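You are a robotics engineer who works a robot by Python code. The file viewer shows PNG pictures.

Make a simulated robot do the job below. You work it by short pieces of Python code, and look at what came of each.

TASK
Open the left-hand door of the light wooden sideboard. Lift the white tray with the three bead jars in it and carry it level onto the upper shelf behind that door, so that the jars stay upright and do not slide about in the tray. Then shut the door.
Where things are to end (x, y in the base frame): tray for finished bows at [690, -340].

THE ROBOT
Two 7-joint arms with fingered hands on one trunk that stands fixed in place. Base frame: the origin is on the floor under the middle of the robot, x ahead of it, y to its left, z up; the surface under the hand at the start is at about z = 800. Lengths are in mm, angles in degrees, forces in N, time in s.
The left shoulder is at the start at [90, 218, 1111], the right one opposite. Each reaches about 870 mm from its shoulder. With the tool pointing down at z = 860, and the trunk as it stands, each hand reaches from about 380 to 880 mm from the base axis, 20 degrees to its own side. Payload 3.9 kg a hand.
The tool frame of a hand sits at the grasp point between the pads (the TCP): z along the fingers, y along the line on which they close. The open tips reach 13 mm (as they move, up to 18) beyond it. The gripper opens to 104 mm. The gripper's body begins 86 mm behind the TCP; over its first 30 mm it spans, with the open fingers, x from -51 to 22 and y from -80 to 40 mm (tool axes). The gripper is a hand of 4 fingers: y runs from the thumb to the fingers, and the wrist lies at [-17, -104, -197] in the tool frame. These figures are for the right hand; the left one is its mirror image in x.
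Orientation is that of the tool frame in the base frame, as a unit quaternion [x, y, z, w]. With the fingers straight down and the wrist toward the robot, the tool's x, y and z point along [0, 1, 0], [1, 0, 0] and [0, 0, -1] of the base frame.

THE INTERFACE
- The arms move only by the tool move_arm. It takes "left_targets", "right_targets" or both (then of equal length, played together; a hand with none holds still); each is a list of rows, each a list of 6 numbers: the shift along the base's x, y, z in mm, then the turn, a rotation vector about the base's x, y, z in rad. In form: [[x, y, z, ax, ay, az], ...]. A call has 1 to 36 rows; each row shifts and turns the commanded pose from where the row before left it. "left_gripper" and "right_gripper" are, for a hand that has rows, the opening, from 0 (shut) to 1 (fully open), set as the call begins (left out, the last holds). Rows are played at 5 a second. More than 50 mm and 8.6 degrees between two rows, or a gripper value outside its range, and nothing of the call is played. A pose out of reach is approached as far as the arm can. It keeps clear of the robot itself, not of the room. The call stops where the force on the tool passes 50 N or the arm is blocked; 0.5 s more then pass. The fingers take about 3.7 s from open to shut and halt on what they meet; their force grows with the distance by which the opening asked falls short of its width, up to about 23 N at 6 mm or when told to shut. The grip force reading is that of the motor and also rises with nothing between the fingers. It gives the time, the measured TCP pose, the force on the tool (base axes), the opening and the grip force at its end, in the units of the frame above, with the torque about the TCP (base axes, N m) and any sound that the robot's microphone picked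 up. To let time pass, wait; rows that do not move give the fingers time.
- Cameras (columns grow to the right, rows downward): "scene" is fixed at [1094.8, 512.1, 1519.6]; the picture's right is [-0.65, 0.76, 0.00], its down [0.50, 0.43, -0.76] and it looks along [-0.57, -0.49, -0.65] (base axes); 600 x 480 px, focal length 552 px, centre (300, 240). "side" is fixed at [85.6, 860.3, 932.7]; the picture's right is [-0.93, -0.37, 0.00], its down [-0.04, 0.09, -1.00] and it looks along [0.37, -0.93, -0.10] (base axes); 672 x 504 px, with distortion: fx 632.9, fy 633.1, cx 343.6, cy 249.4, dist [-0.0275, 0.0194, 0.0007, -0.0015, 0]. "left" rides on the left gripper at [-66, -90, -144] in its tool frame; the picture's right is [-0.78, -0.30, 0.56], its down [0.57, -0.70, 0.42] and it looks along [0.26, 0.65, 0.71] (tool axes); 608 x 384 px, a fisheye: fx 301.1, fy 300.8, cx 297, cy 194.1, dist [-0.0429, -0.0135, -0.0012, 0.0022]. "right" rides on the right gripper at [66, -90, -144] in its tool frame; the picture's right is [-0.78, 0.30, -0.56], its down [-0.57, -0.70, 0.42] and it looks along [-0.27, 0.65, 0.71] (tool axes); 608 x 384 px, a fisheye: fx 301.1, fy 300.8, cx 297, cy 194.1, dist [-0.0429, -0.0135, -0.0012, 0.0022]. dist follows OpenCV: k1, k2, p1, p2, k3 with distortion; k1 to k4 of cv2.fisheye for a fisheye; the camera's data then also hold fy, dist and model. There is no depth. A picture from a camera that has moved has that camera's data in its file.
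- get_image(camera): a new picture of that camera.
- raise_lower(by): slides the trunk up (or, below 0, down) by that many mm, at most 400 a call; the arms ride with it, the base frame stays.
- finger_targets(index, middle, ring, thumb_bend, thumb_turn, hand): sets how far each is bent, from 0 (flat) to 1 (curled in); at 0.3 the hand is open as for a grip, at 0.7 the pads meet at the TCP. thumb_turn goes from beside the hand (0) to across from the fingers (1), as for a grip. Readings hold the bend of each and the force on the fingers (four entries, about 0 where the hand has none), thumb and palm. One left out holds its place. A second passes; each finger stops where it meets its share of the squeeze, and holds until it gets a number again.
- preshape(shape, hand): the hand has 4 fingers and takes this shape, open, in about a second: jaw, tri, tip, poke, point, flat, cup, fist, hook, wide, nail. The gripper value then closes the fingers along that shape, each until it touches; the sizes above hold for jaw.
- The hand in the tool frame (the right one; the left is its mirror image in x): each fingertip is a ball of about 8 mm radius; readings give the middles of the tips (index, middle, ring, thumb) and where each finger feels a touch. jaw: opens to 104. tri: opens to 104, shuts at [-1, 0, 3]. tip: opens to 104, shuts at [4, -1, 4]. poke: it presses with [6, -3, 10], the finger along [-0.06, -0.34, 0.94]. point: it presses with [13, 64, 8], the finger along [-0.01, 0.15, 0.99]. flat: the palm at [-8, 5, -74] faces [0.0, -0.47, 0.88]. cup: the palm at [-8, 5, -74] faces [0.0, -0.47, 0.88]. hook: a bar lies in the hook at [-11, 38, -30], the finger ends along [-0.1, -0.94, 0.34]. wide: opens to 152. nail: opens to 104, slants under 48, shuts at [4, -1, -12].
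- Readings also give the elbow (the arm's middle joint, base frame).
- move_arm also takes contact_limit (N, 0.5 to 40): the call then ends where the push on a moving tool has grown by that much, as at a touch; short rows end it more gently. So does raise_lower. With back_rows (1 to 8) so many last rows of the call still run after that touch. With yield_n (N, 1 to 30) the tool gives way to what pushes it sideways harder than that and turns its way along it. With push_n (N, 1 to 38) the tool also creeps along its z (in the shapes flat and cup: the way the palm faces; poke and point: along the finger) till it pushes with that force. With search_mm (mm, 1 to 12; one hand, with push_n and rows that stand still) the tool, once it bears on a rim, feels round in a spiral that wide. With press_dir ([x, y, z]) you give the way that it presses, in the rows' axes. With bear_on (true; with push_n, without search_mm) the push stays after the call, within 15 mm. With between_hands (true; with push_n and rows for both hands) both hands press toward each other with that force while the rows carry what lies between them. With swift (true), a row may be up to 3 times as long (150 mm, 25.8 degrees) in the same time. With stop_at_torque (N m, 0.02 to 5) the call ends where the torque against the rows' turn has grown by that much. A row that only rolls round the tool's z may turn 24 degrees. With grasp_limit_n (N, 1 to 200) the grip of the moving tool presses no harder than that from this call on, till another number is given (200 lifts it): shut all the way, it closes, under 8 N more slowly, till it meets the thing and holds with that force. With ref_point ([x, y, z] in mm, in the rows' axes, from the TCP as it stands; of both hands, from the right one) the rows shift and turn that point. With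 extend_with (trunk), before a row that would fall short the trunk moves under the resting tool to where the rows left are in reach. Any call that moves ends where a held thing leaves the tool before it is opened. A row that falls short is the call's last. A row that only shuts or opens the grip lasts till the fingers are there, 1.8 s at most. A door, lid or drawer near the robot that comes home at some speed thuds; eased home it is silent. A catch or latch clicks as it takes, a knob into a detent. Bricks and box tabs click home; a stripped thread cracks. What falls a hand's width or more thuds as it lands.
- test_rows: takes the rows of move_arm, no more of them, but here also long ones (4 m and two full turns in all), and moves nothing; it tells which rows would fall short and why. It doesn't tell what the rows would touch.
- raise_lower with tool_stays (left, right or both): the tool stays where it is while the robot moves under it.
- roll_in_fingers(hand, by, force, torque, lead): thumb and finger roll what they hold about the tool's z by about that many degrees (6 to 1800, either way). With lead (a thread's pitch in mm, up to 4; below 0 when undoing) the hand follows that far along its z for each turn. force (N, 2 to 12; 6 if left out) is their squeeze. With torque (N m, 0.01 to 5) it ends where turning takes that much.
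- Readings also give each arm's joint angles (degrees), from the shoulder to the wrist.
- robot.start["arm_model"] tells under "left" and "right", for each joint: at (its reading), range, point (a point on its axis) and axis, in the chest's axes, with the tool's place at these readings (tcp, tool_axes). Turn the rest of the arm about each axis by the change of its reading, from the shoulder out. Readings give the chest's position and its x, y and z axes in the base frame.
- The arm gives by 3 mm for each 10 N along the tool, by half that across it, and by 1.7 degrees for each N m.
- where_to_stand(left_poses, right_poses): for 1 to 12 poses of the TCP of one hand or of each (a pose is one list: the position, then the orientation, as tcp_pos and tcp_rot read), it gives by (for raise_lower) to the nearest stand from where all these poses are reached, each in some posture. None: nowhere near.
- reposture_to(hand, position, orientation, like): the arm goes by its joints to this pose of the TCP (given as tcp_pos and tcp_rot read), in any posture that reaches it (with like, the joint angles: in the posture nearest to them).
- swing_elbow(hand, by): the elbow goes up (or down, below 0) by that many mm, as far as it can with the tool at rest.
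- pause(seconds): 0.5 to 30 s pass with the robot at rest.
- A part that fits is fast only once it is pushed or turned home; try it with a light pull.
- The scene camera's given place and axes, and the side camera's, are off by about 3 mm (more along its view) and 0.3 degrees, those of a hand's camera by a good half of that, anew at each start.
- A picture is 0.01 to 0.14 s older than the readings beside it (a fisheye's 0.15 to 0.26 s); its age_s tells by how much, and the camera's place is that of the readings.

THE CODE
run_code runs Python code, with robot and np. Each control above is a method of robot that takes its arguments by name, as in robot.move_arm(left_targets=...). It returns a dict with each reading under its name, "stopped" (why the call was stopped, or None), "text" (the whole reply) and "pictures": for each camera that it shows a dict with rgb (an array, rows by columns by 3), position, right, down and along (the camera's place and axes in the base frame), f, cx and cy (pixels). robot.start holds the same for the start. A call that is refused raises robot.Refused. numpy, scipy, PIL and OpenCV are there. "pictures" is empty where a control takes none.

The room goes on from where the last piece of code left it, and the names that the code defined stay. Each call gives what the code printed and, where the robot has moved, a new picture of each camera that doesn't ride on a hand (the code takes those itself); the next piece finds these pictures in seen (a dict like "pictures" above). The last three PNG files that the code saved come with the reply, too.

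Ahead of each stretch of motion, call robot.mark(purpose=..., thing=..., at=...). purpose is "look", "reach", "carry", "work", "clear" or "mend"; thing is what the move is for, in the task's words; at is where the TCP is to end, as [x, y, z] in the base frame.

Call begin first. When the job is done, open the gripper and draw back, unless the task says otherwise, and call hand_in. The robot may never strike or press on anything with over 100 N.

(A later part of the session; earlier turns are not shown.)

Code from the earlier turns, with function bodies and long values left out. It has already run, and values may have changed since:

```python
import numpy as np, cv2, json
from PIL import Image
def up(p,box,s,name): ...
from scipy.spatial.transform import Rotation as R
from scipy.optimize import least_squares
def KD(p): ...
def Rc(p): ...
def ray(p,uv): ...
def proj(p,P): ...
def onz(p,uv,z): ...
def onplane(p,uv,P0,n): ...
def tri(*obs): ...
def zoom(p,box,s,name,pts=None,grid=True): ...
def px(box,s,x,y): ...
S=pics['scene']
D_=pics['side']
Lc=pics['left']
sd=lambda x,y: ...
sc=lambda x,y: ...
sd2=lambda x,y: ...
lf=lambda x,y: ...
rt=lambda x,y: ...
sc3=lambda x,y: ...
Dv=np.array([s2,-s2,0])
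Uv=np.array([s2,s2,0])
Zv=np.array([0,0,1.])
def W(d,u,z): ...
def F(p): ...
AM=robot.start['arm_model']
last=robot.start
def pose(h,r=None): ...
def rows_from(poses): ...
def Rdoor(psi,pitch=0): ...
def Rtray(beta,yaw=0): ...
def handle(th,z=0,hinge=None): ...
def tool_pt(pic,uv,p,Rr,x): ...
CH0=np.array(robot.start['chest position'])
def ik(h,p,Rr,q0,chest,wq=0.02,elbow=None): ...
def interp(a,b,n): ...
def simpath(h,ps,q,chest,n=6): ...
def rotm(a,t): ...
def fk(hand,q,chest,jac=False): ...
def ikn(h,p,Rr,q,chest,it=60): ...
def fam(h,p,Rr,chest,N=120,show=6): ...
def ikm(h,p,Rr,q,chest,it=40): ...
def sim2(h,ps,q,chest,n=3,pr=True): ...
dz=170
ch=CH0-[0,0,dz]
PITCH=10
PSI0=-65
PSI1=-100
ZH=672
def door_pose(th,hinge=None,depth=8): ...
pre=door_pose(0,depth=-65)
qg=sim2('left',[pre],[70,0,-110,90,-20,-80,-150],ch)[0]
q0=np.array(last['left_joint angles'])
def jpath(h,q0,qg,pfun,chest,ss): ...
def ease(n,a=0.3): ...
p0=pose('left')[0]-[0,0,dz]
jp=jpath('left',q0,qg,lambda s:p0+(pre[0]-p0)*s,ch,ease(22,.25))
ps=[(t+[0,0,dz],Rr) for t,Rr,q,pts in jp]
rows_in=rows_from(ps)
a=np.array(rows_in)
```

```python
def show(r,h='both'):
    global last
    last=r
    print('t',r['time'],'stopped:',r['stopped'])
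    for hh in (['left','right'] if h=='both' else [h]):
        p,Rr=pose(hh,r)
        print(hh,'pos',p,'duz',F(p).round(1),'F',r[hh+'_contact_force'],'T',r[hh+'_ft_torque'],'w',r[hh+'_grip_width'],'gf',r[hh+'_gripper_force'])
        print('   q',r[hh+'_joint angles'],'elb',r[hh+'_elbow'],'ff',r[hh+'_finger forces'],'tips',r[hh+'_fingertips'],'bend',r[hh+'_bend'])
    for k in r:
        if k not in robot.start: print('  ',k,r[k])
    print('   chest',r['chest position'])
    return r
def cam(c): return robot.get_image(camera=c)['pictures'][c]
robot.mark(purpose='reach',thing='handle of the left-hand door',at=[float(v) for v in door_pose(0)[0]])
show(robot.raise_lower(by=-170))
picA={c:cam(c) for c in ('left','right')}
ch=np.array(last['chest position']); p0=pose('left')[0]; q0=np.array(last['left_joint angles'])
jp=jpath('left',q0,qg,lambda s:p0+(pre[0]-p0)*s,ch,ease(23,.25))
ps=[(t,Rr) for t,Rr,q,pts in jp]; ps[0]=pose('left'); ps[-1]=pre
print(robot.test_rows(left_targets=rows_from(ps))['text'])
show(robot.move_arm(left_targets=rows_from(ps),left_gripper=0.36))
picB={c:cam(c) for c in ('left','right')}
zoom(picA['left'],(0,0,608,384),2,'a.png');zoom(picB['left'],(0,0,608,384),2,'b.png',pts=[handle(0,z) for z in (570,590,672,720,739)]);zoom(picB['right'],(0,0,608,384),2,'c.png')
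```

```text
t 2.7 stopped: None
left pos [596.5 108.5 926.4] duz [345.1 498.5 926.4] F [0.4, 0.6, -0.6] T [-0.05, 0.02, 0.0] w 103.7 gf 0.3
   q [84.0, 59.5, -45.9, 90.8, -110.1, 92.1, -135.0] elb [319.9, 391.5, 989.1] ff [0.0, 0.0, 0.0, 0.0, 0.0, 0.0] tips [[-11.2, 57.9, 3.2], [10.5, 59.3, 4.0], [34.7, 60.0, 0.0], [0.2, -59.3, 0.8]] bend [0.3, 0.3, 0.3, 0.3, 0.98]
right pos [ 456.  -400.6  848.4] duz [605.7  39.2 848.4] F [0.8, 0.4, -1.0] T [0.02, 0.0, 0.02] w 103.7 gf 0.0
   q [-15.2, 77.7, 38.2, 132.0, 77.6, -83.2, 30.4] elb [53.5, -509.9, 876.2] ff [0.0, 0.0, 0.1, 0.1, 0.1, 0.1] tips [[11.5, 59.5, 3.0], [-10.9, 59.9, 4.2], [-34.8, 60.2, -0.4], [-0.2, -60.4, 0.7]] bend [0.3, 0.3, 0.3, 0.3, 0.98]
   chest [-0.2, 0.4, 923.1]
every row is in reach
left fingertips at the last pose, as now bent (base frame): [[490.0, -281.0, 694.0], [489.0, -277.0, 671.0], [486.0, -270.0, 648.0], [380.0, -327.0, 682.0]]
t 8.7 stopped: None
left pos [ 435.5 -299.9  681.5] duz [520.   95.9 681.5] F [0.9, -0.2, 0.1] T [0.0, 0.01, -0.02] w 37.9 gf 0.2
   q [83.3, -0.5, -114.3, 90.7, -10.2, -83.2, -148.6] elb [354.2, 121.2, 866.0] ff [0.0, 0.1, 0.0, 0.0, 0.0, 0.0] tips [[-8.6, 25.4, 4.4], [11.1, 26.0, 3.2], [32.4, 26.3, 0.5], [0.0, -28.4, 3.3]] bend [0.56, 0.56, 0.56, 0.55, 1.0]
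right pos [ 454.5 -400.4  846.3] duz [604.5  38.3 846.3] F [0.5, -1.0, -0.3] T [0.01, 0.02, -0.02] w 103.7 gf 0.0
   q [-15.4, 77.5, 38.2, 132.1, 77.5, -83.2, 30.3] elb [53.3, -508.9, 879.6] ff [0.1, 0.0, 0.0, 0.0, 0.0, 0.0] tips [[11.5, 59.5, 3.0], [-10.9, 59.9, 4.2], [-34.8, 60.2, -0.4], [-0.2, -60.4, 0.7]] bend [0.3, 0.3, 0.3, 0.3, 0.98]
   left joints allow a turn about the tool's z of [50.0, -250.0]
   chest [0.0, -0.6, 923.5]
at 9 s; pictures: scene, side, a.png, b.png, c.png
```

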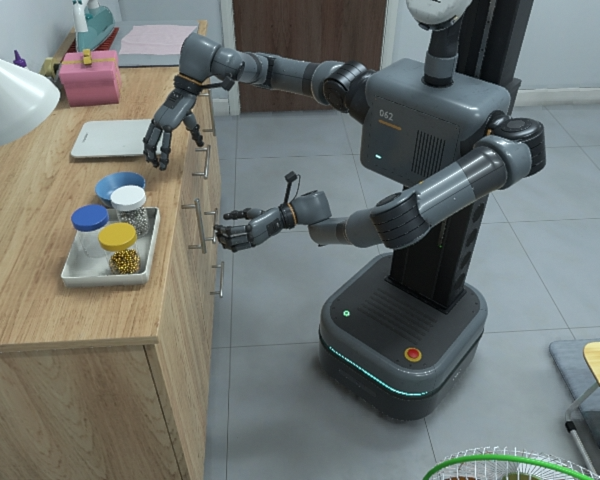

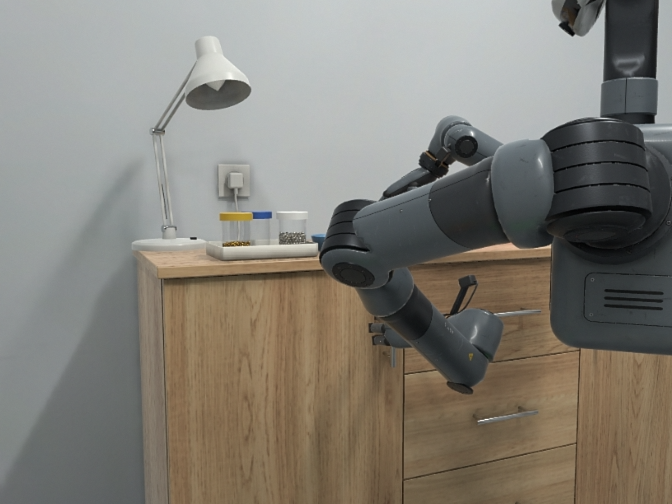

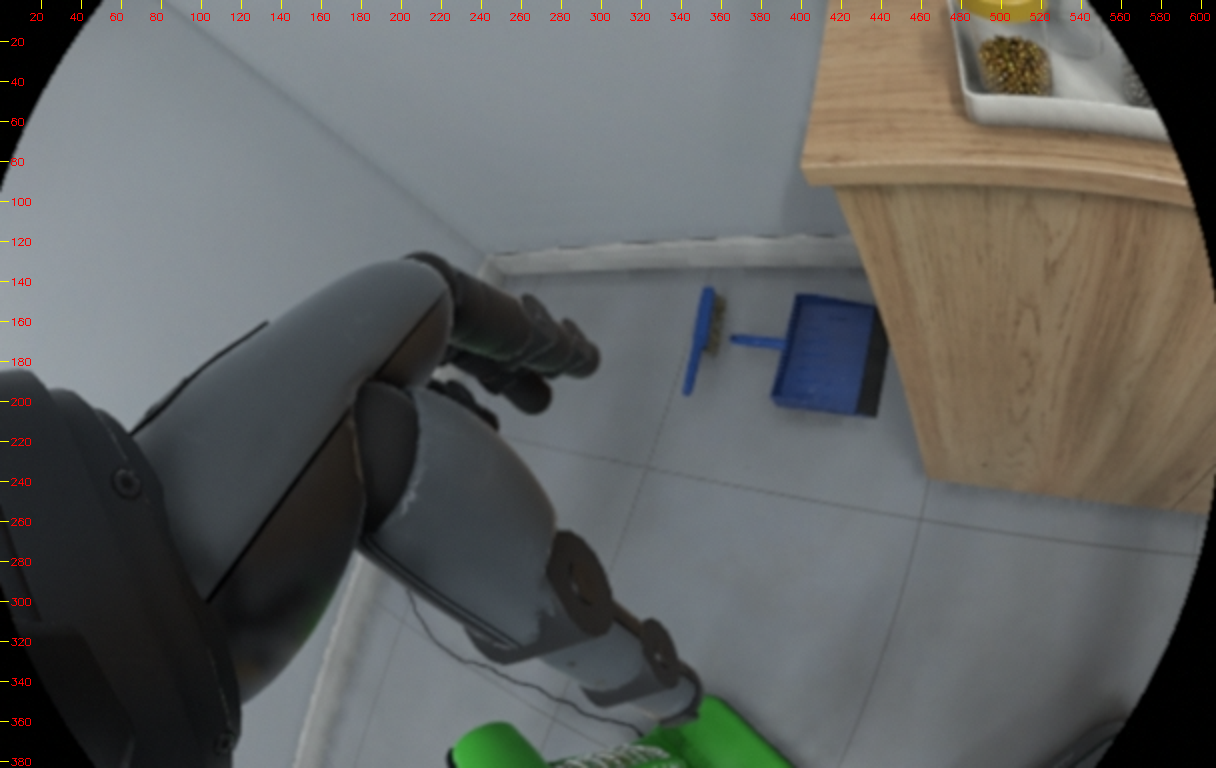

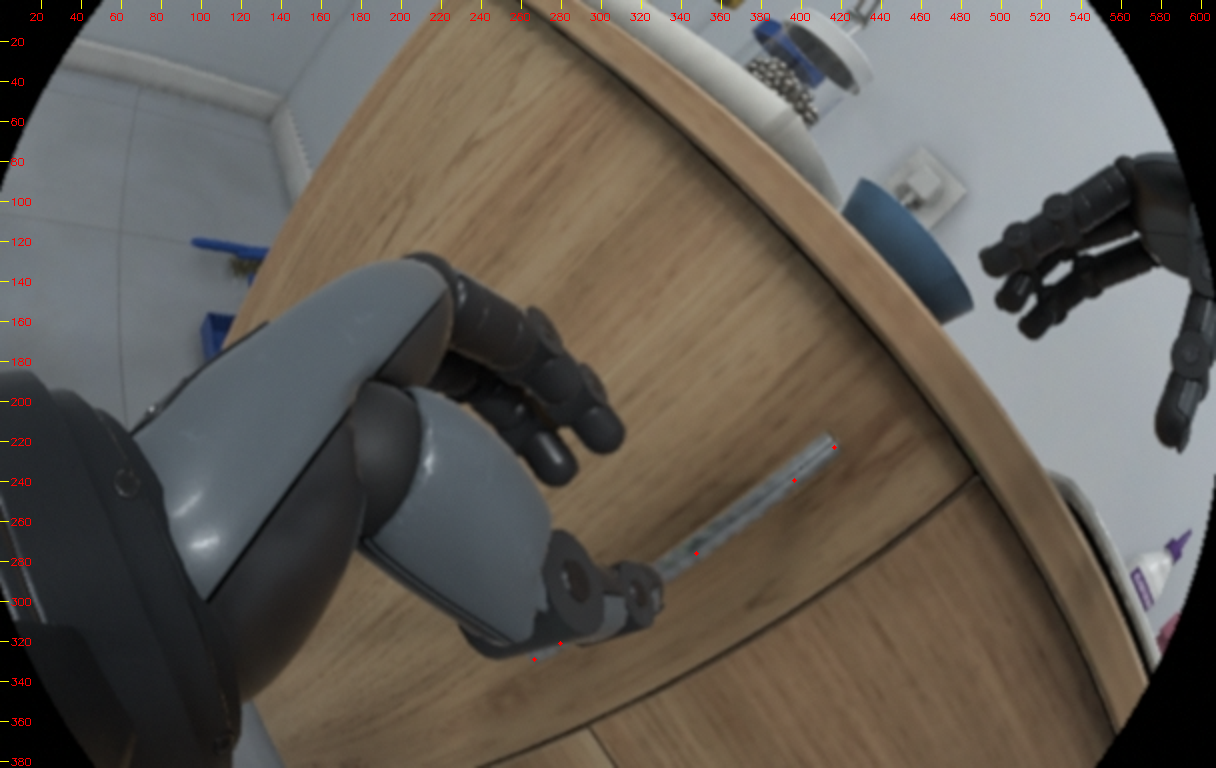

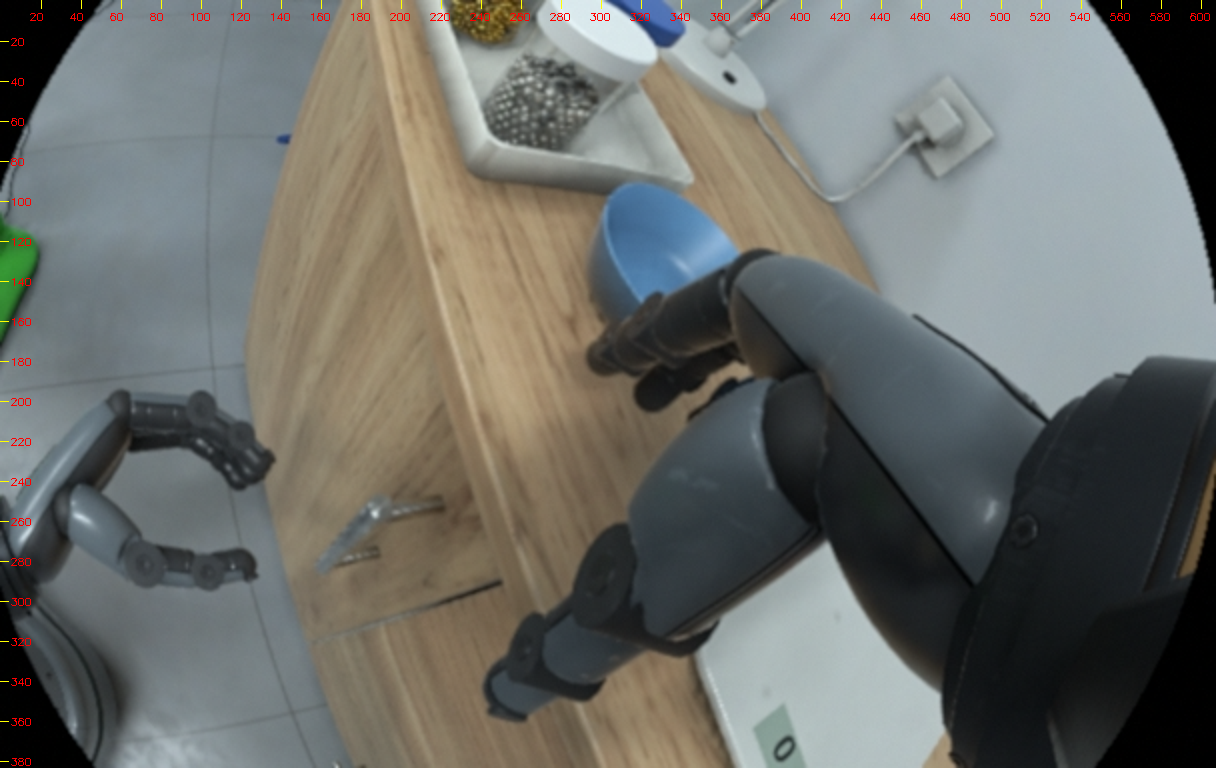

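```python
h2=lambda p,x,y:(p,px((0,0),2,x,y))
for n,o in dict(htop=[h2(picB['left'],830,443),h2(picB['right'],378,510)],
  htop4=[h2(picB['left'],830,443),h2(picB['right'],378,510),sd(1094,384),sc(943,238)],
  hbot=[h2(picB['left'],533,655),h2(picB['right'],324,568),sd(1094,709),sc(985,553)],
  motor=[h2(picA['left'],497,724),lf(575,723)],
  cage=[h2(picA['left'],630,742),lf(695,735)],
  fanbase=[h2(picA['left'],712,698),lf(742,694),rt(46,287)]).items():
    Pn,e=tri(*o); print(n,Pn,F(Pn),e)
print('post',F(onz(*h2(picB['right'],442,503),720)), 'edge',F(onplane(*h2(picB['left'],900,530),W(616,0,0),Dv)))
pL,RL=pose('left')
tips=[pL+RL.apply(t) for t in last['left_fingertips']]
zoom(picB['right'],(0,180,150,310),8,'a.png',pts=tips)
zoom(picB['right'],(200,0,360,110),7,'b.png')
zoom(S,(400,400,600,480),6,'c.png')
```

```text
htop [ 461.2   -355.916  738.847] [577.788  74.447 738.847] [0.5, 0.4]
htop4 [ 460.87  -355.849  738.906] [577.508  74.261 738.906] [0.7, 0.3, 0.4, 0.3]
hbot [ 461.802 -357.583  570.711] [579.393  73.694 570.711] [1.1, 0.9, 1.1, 0.6]
motor [680.778 574.417 463.692] [ 75.209 887.557 463.692] [0.6, 0.5]
cage [594.515 399.227 451.043] [138.09  702.682 451.043] [0.3, 0.2]
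fanbase [661.608 418.731 127.113] [171.74  763.915 127.113] [2.3, 1.8, 0.2]
post [618.007  75.394 720.   ] edge [616.    30.52 735.82]
at 9 s; pictures: a.png, b.png, c.png
```

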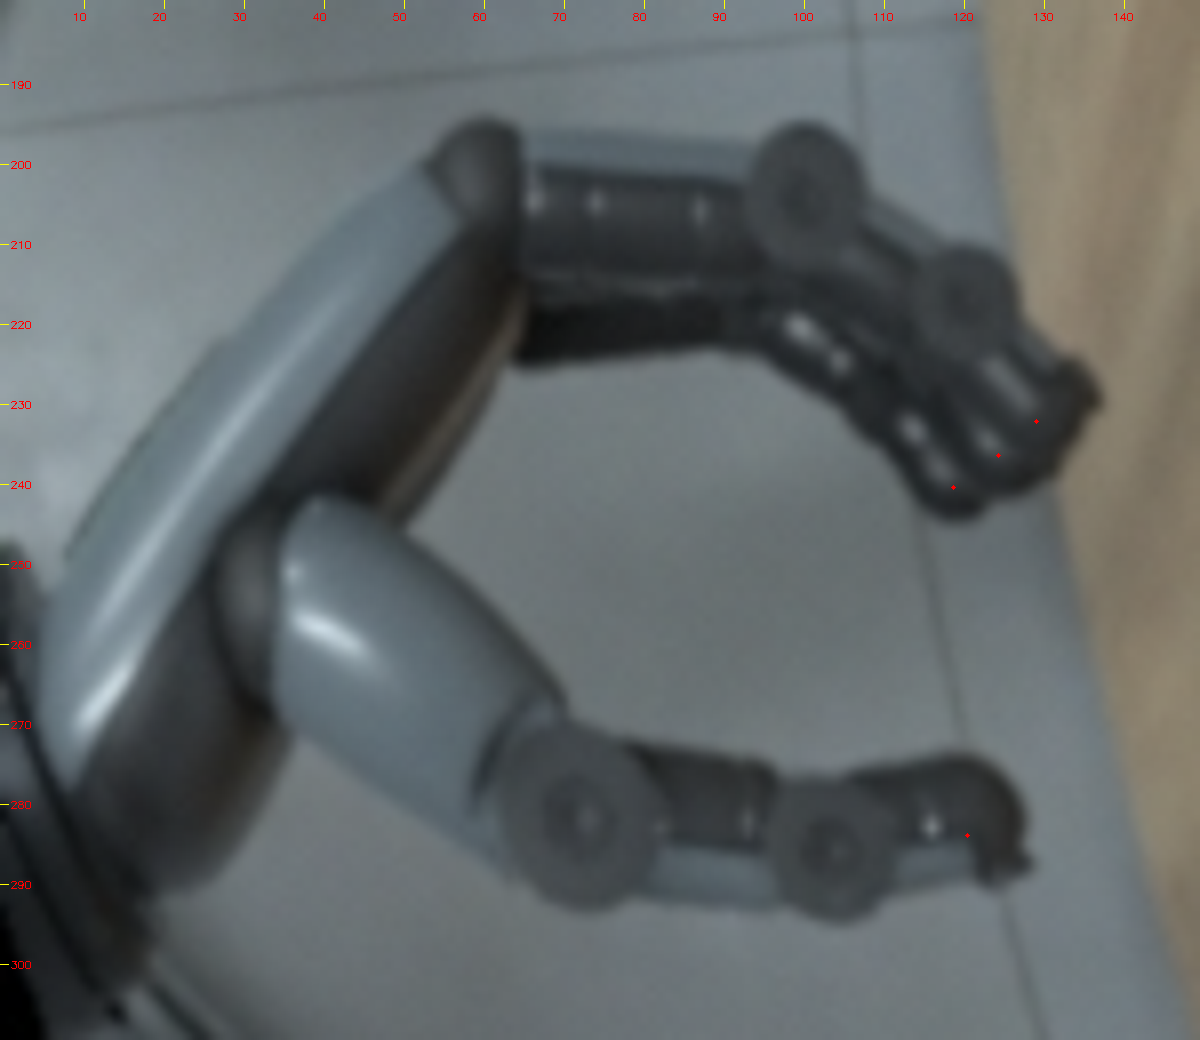

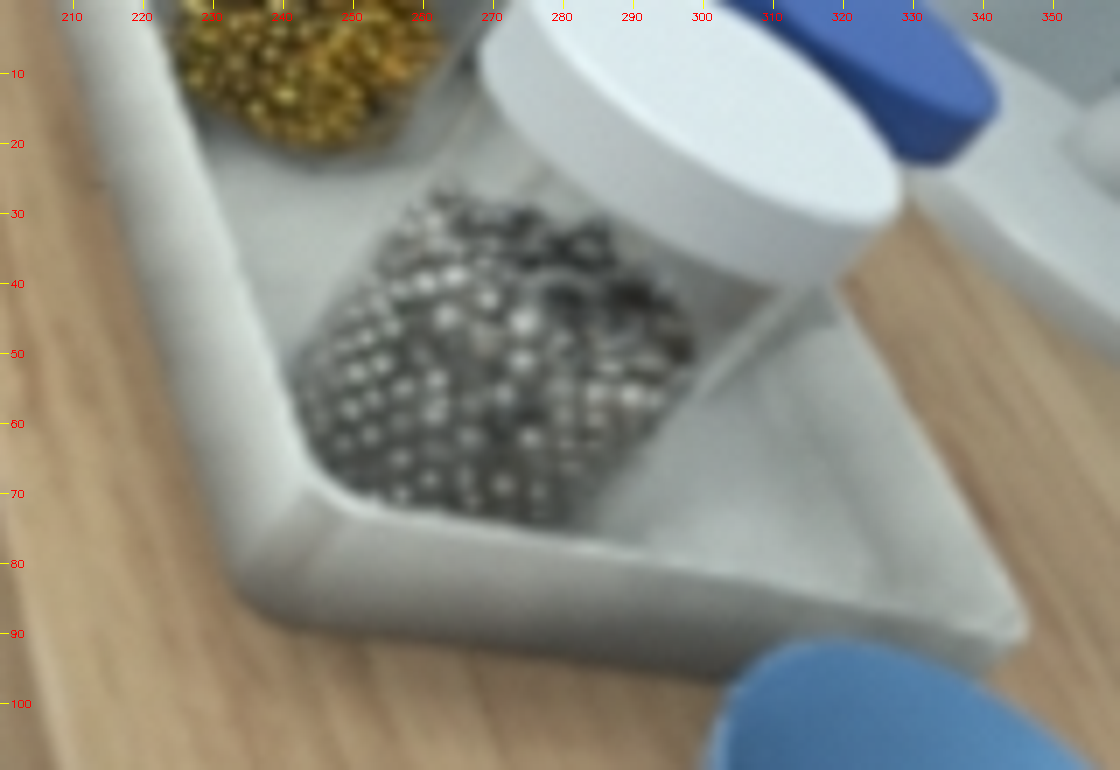

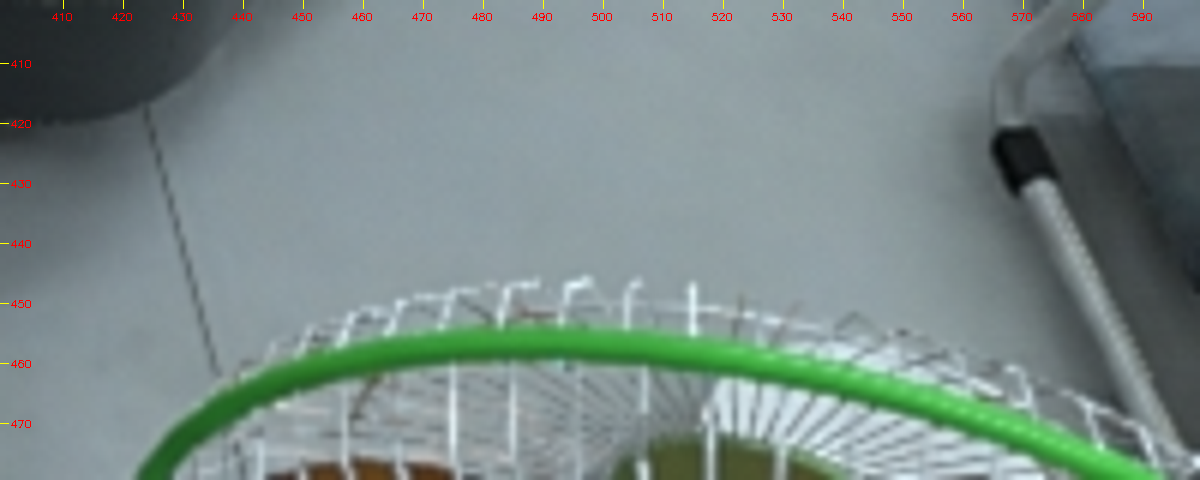

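```python
ring=[px((400,400),6,*xy) for xy in [(152,478),(185,435),(250,393),(330,367),(420,351),(520,343),(620,345),(720,354),(820,371),(920,395),(1020,427),(1100,460),(1140,476)]]
for u0 in (620,650,680,710):
    def f(v):
        n=R.from_rotvec(Zv*v[3]).apply(Uv); c=W(v[0],u0,v[1])
        return [np.linalg.norm(onplane(S,uv,c,n)-c)-v[2] for uv in ring]+[v[3]*5]
    s=least_squares(f,[0,450,190,0]); print(u0,s.x,np.abs(s.fun).max(),'top',s.x[1]+s.x[2])
for n,xy,x in [('MCP',(478,180),-16),('PIP',(805,195),-20),('DIP',(965,298),-18),('tip',(1036,412),-9),('nail',(1100,398),-9),('tM',(580,818),-12),('tI',(832,850),-10),('tt',(962,815),0),('tnail',(1030,865),0)]:
    print('L',n,tool_pt(picB['right'],px((0,180),8,*xy),pL,RL,x))
```

```text
620 [-148.653  188.316  233.842   -0.382] 1.9082506469411495 top 422.1579995470443
650 [-115.917  265.893  220.136   -0.381] 1.906760437192363 top 486.0296627848888
680 [-83.172 343.483 206.424  -0.381] 1.9049781067339946 top 549.9070480775385
710 [-50.416 421.087 192.704  -0.381] 1.9028228579451438 top 613.791171149109
L MCP [-16.     29.937 -79.163]
L PIP [-20.     40.921 -34.321]
L DIP [-18.     35.259  -9.775]
L tip [-9.    26.545  4.069]
L nail [-9.    30.915 12.674]
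L tM [-12.    -40.589 -49.68 ]
L tI [-10.    -35.819 -16.085]
L tt [ -0.    -25.886   2.349]
L tnail [ -0.    -30.284  12.237]
at 9 s; pictures: none, as the robot has not moved
```

```python
H0=W(578.3,74,0); PSI1=-82
def line(a,b,n,e=0.4):
    rv=(b[1]*a[1].inv()).as_rotvec()
    return [(a[0]+(b[0]-a[0])*s,R.from_rotvec(rv*s)*a[1]) for s in ease(n,e)]
ps=line(pose('left'),door_pose(0),6)
print(robot.test_rows(left_targets=rows_from(ps+[door_pose(t) for t in range(5,86,5)]))['text'])
show(robot.move_arm(left_targets=rows_from(ps)),'left')
show(robot.move_arm(left_targets=[[0]*6],left_gripper=0.0),'left')
picC={c:cam(c) for c in ('left','right')}
zoom(picC['left'],(0,0,608,384),2,'a.png');zoom(picC['right'],(40,170,260,330),5,'b.png')
```

```text
every row is in reach
left fingertips at the last pose, as now bent (base frame): [[524.0, 237.0, 680.0], [524.0, 241.0, 660.0], [524.0, 249.0, 640.0], [470.0, 233.0, 671.0]]
t 10.4 stopped: None
left pos [ 465.1 -364.4  671.9] duz [586.5  71.2 671.9] F [0.0, 0.2, -0.3] T [0.0, 0.03, 0.01] w 37.9 gf 0.0
   q [70.5, -10.0, -104.7, 68.3, -18.0, -70.7, -159.2] elb [316.0, 93.9, 804.0] ff [0.0, 0.0, 0.0, 0.1, 0.0, 0.0] tips [[-8.6, 25.4, 4.4], [11.1, 26.0, 3.2], [32.4, 26.3, 0.5], [0.0, -28.4, 3.3]] bend [0.56, 0.56, 0.56, 0.55, 1.0]
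   left joints allow a turn about the tool's z of [50.0, -140.0]
   chest [0.0, -0.5, 923.1]
t 12.3 stopped: None
left pos [ 465.1 -364.8  671.7] duz [586.8  70.9 671.7] F [1.0, -1.2, -0.2] T [-0.01, -0.01, -0.01] w 0.0 gf 22.5
   q [70.6, -10.0, -104.7, 68.3, -18.0, -70.6, -159.1] elb [316.0, 93.9, 804.0] ff [1.9, 1.2, 1.0, 0.0, 7.6, 0.0] tips [[-7.4, 3.6, 3.3], [10.5, 5.1, 3.2], [29.5, 11.8, -0.1], [0.0, -8.4, 2.1]] bend [0.71, 0.71, 0.68, 0.69, 1.0]
   left_mean force [0.76, -0.15, 0.06]
   left_touch [[-7.2, 6.0, -12.3], [12.4, 3.0, -3.9], [31.1, 5.2, -1.9], [-1.2, -5.5, -6.5]]
   right_mean force [0.17, -0.09, 0.03]
   left joints allow a turn about the tool's z of [50.0, -140.0]
   chest [0.1, -0.7, 923.1]
at 12 s; pictures: scene, side, a.png, b.png
```

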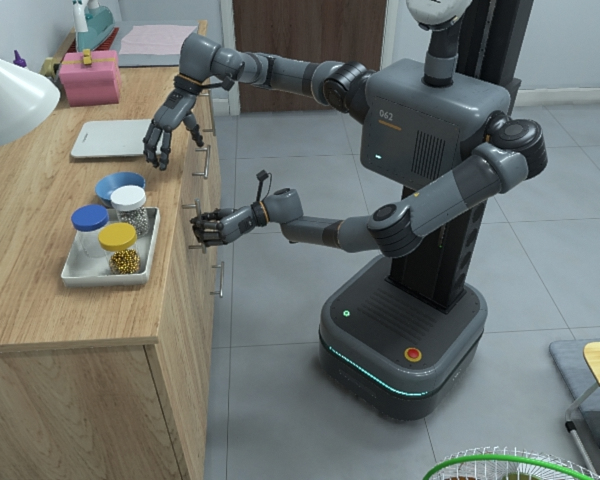

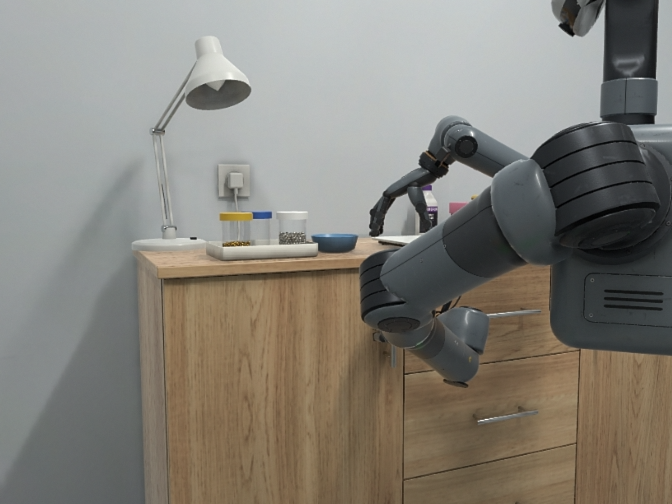

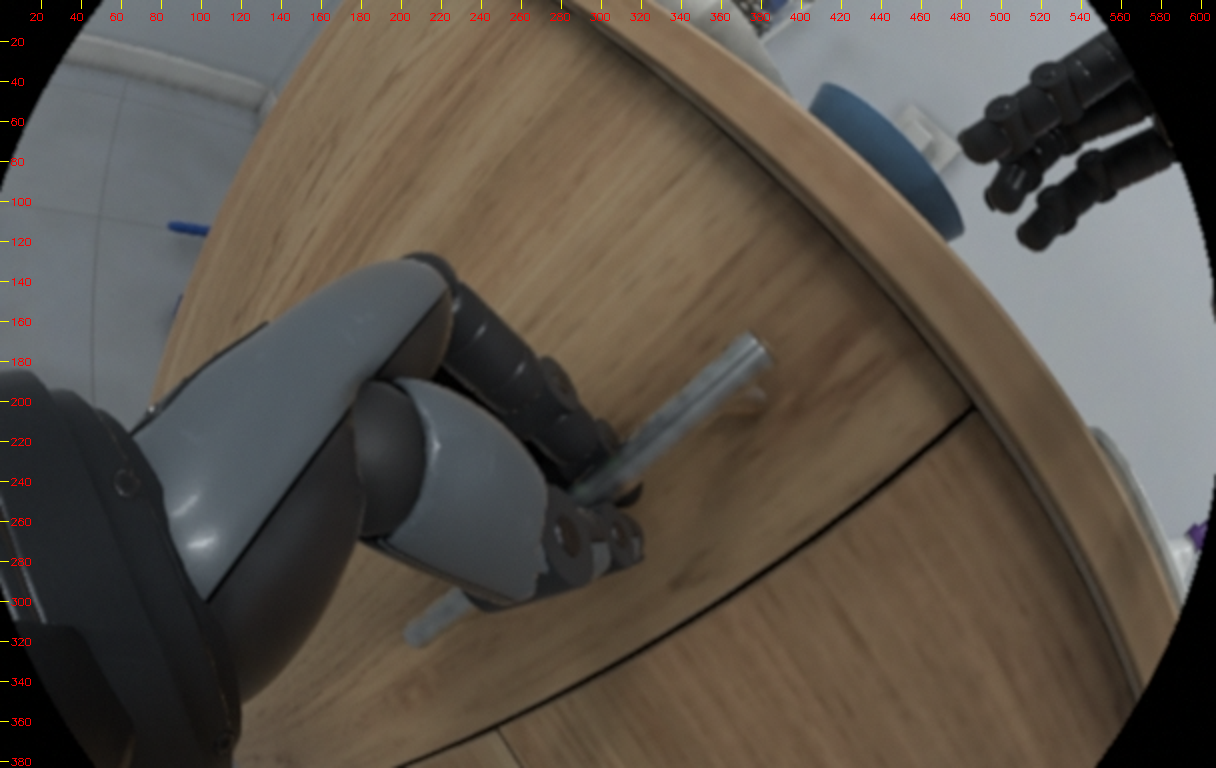

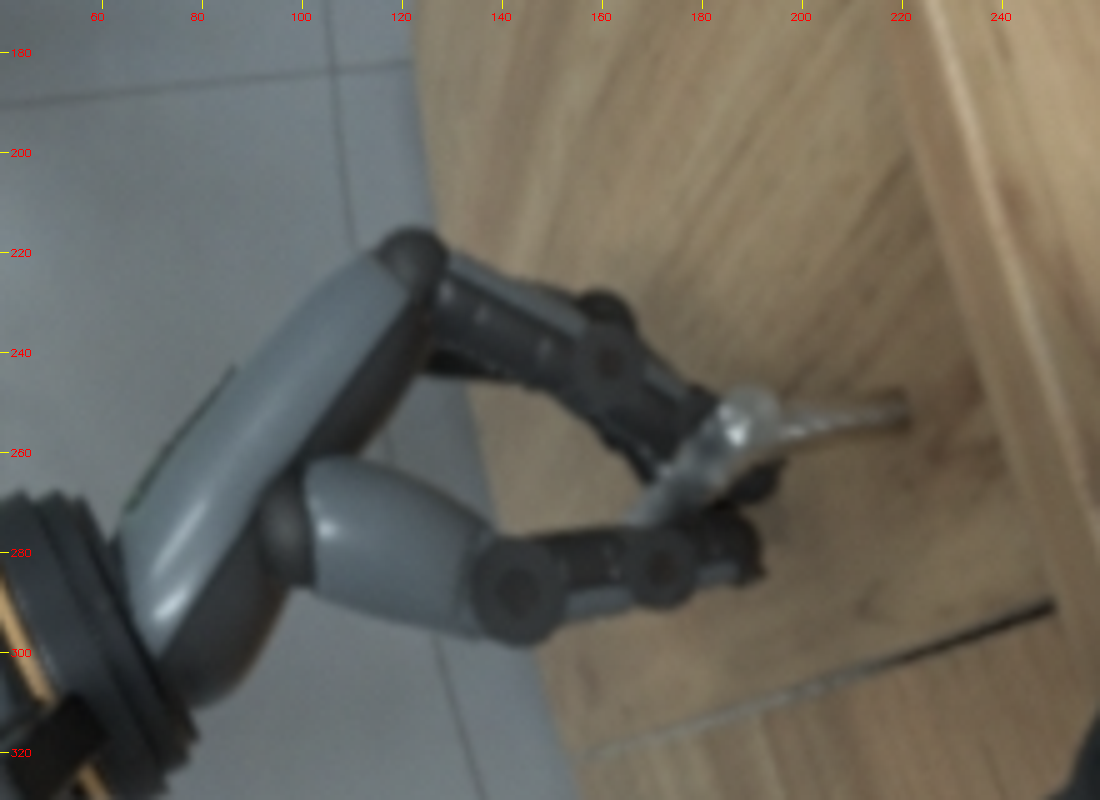

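```python
robot.mark(purpose='work',thing='left-hand door',at=[float(v) for v in door_pose(85)[0]])
ths=[0,.5,1.3,2.5,4.3,6.8,10,13.5,17.5,21.5,25,28,30]
ps=[door_pose(t) for t in ths]
r=show(robot.move_arm(left_targets=rows_from(ps)),'left')
print(door_pose(30)[0]); print(r['text'][-400:])
picD={c:cam(c) for c in ('left','right')}
zoom(picD['left'],(0,0,608,384),2,'a.png');zoom(picD['right'],(0,0,608,384),2,'b.png')
```

```text
t 15.1 stopped: None
left pos [ 364.8 -151.4  672.9] duz [365.  150.9 672.9] F [-4.7, 0.3, 0.7] T [-0.01, 0.01, 0.1] w 0.0 gf 23.1
   q [70.6, 29.1, -120.2, 119.2, -40.0, -81.2, -154.0] elb [353.8, 285.5, 842.6] ff [2.0, 0.1, 0.1, 0.0, 4.6, 0.1] tips [[-7.4, 3.1, 4.4], [11.6, 1.5, 1.7], [29.8, 5.4, -0.9], [1.2, -5.1, 1.2]] bend [0.71, 0.72, 0.71, 0.7, 1.0]
   left_touch [[-7.4, 4.5, -18.4], None, None, [0.5, -5.3, -19.2]]
   left joints allow a turn about the tool's z of [60.0, -360.0]
   chest [-0.4, -0.2, 923.1]
[ 368.788 -152.181  670.611]
5, 3.0], [-10.9, 59.9, 4.2], [-34.8, 60.2, -0.4], [-0.2, -60.4, 0.7]]
right_joint angles: [-15.4, 77.5, 38.3, 132.1, 77.5, -83.2, 30.3]
right_elbow: [51.7, -511.2, 877.0]
left joints allow a turn about the tool's z of: [60.0, -360.0]
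trunk travel left (down, up): [-377.0, 563.0]
chest position: [-0.4, -0.2, 923.1]
chest axes: [[1.0, 0.0002, 0.0004], [-0.0002, 1.0, -0.0001], [-0.0004, 0.0001, 1.0]]
at 15 s; pictures: scene, side, a.png, b.png
```

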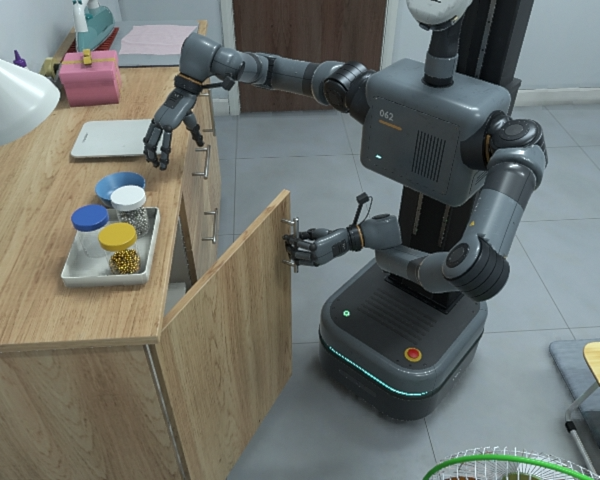

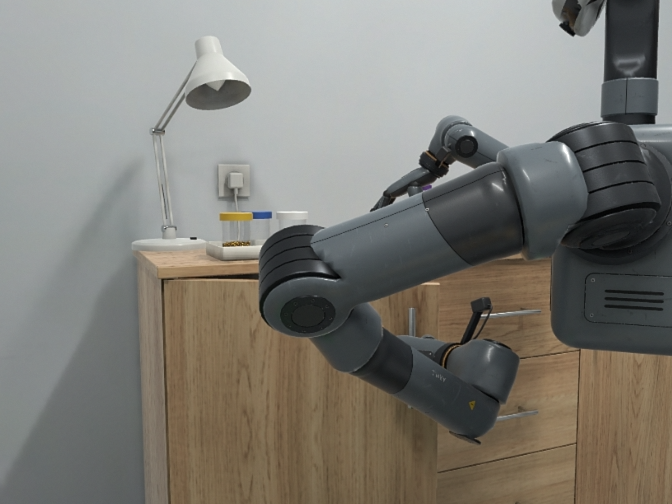

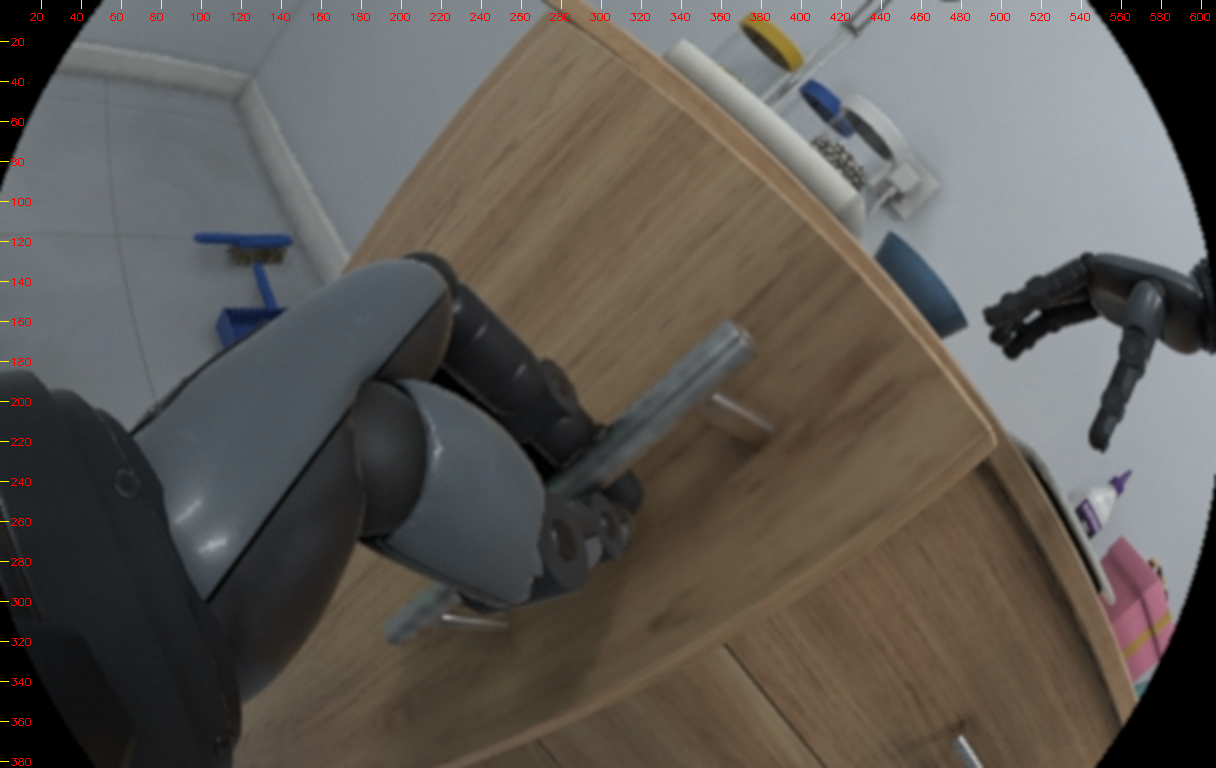

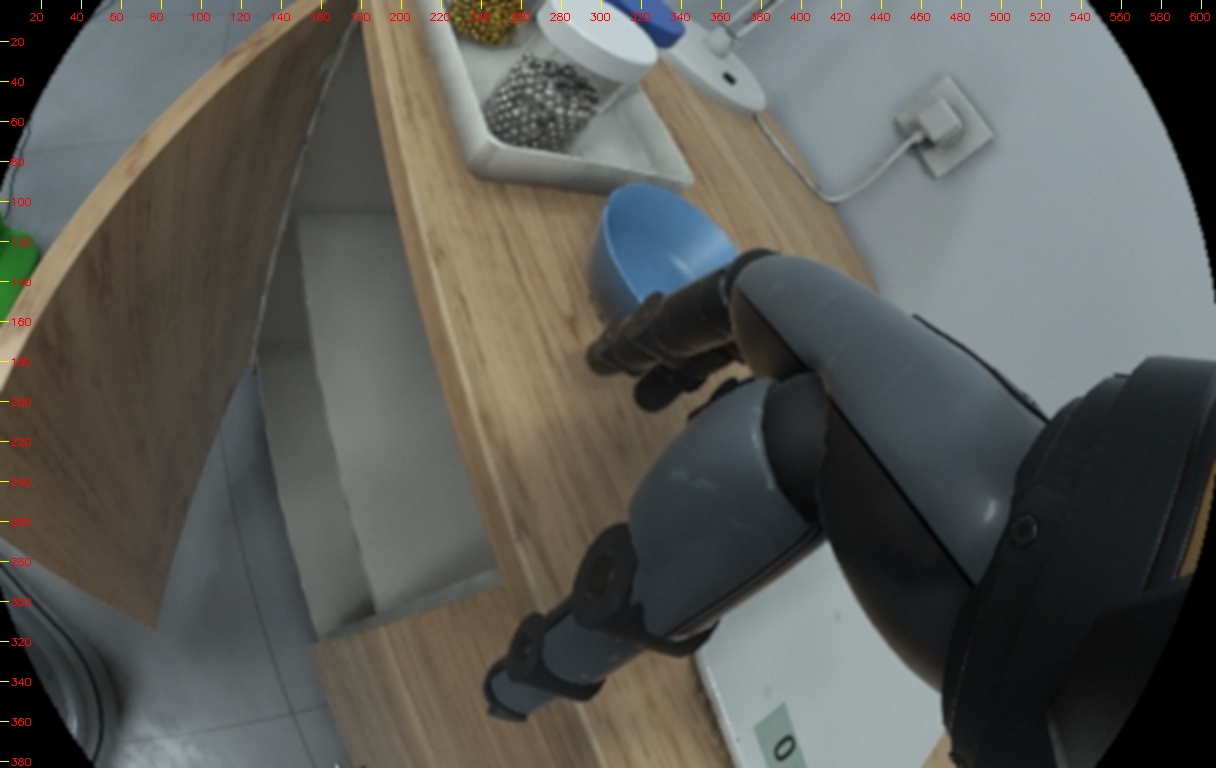

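```python
zoom(seen['scene'],(140,170,320,370),6,'a.png'); zoom(seen['side'],(380,270,480,420),6,'b.png')
seen30=dict(seen)
pL,RL=pose('left')
hb=pL+RL.apply([0,0,-19]); print('bar by touch',F(hb))
Pn,e=tri(h2(picD['left'],738,335),(seen['scene'],(296.5,219)),(seen['side'],(412,307.5))); print(F(Pn),e)
Pc,e=tri(h2(picD['left'],992,437),(seen['scene'],(289.5,191))); print(F(Pc),e)
for hg in [(625,520),(616,522),(634,522),(616,513),(625,513)]:
    h=np.array(hg); print(hg,np.linalg.norm(F(H0)[:2]-h),np.linalg.norm(F(hb)[:2]-h),np.linalg.norm(F(Pn)[:2]-h))
```

```text
bar by touch [348.77  160.152 676.314]
[347.893 160.172 737.919] [3.1, 1.0, 0.8]
[358.881  98.829 770.927] [2.1, 0.5]
(625, 520) 448.4382789191841 453.6445525171857 454.1634055788898
(616, 522) 449.58346277415495 449.8284520204121 450.33408039740544
(634, 522) 451.4493216297926 460.74928864684114 461.2771801363219
(616, 513) 440.6158077055338 442.62102762430567 443.1352867180456
(625, 513) 441.47694164021743 448.1121617027832 448.63772557404764
at 15 s; pictures: a.png, b.png
```

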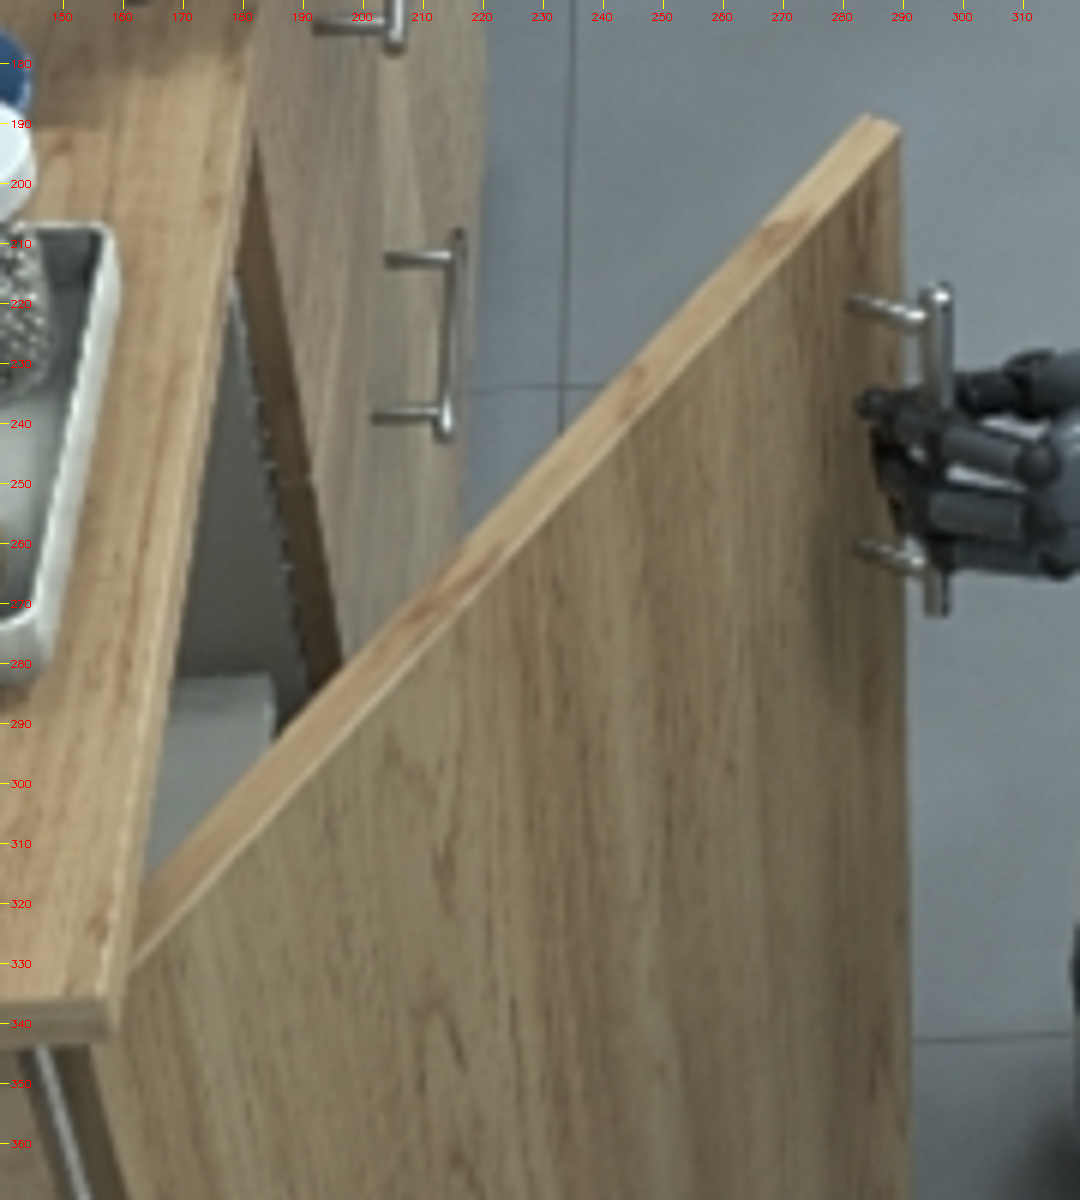

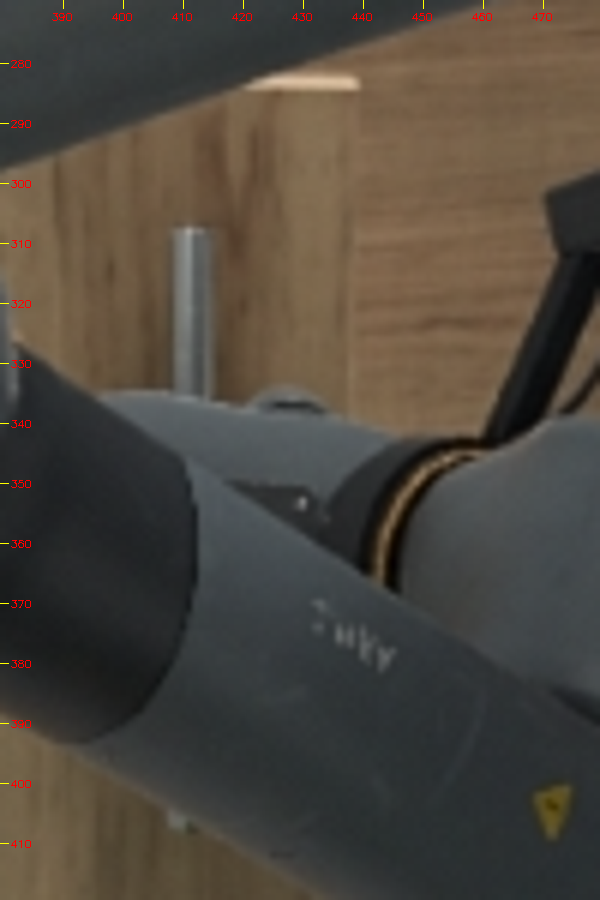

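```python
HINGE=W(616,522,0)
print('shelf LF',F(onplane(*h2(picD['right'],299,216),W(0,504,0),Uv)),F(onplane(*h2(picD['right'],392,215),W(0,504,0),Uv)))
print('shelf RF',F(onplane(seen30['scene'],px((140,170),6,271,676),W(0,37,0),Uv)),F(onplane(seen30['scene'],px((140,170),6,180,679),W(0,37,0),Uv)))
print('bottom LF',F(onplane(*h2(picD['right'],256,350),W(0,504,0),Uv)))
print('shelf R',F(onplane(*h2(picD['right'],495,570),W(0,37,0),Uv)),F(onplane(*h2(picD['right'],378,610),W(0,37,0),Uv)))
def draw(p,box,s,name,polys,cols=None):
    im=Image.fromarray(p['rgb']).crop(box); a=np.array(im.resize((im.width*s,im.height*s),Image.BICUBIC)).copy()
    for i,pl in enumerate(polys):
        uv=(proj(p,pl)-box[:2]+.5)*s
        for q in uv: cv2.circle(a,(int(round(q[0])),int(round(q[1]))),1,(cols[i] if cols else (255,0,0)),-1)
    Image.fromarray(a).save(name); return a
def rect(d0,d1,u0,u1,z,n=14):
    c=[(d0,u0),(d0,u1),(d1,u1),(d1,u0),(d0,u0)]
    return np.array([W(*(np.array(a)+(np.array(b)-a)*k/n),z) for a,b in zip(c[:-1],c[1:]) for k in range(n)])
def circ(d,u,z,r,n=24): return np.array([W(d+r*np.cos(t),u+r*np.sin(t),z) for t in np.linspace(0,2*np.pi,n,endpoint=False)])
JARS=[(679.5,370.3),(679.3,254.1),(738.8,312.3)]
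model=[rect(634,786,213,411.5,826),rect(635,785,214,410.5,797)]+[circ(d,u,889,31) for d,u in JARS]+[rect(606,1050,-500,531,797,60)]
draw(picD['right'],(180,0,360,120),6,'a.png',model); draw(Lc,(420,40,608,175),6,'b.png',model); draw(D_,(190,200,340,280),8,'c.png',model)
```

```text
shelf LF [650.683 504.    430.913] [775.523 504.    436.6  ]
shelf RF [650.329  37.    430.488] [691.708  37.    431.635]
bottom LF [634.983 504.     94.638]
shelf R [642.717  37.    704.068] [606.079  37.    584.99 ]
at 15 s; pictures: a.png, b.png, c.png
```

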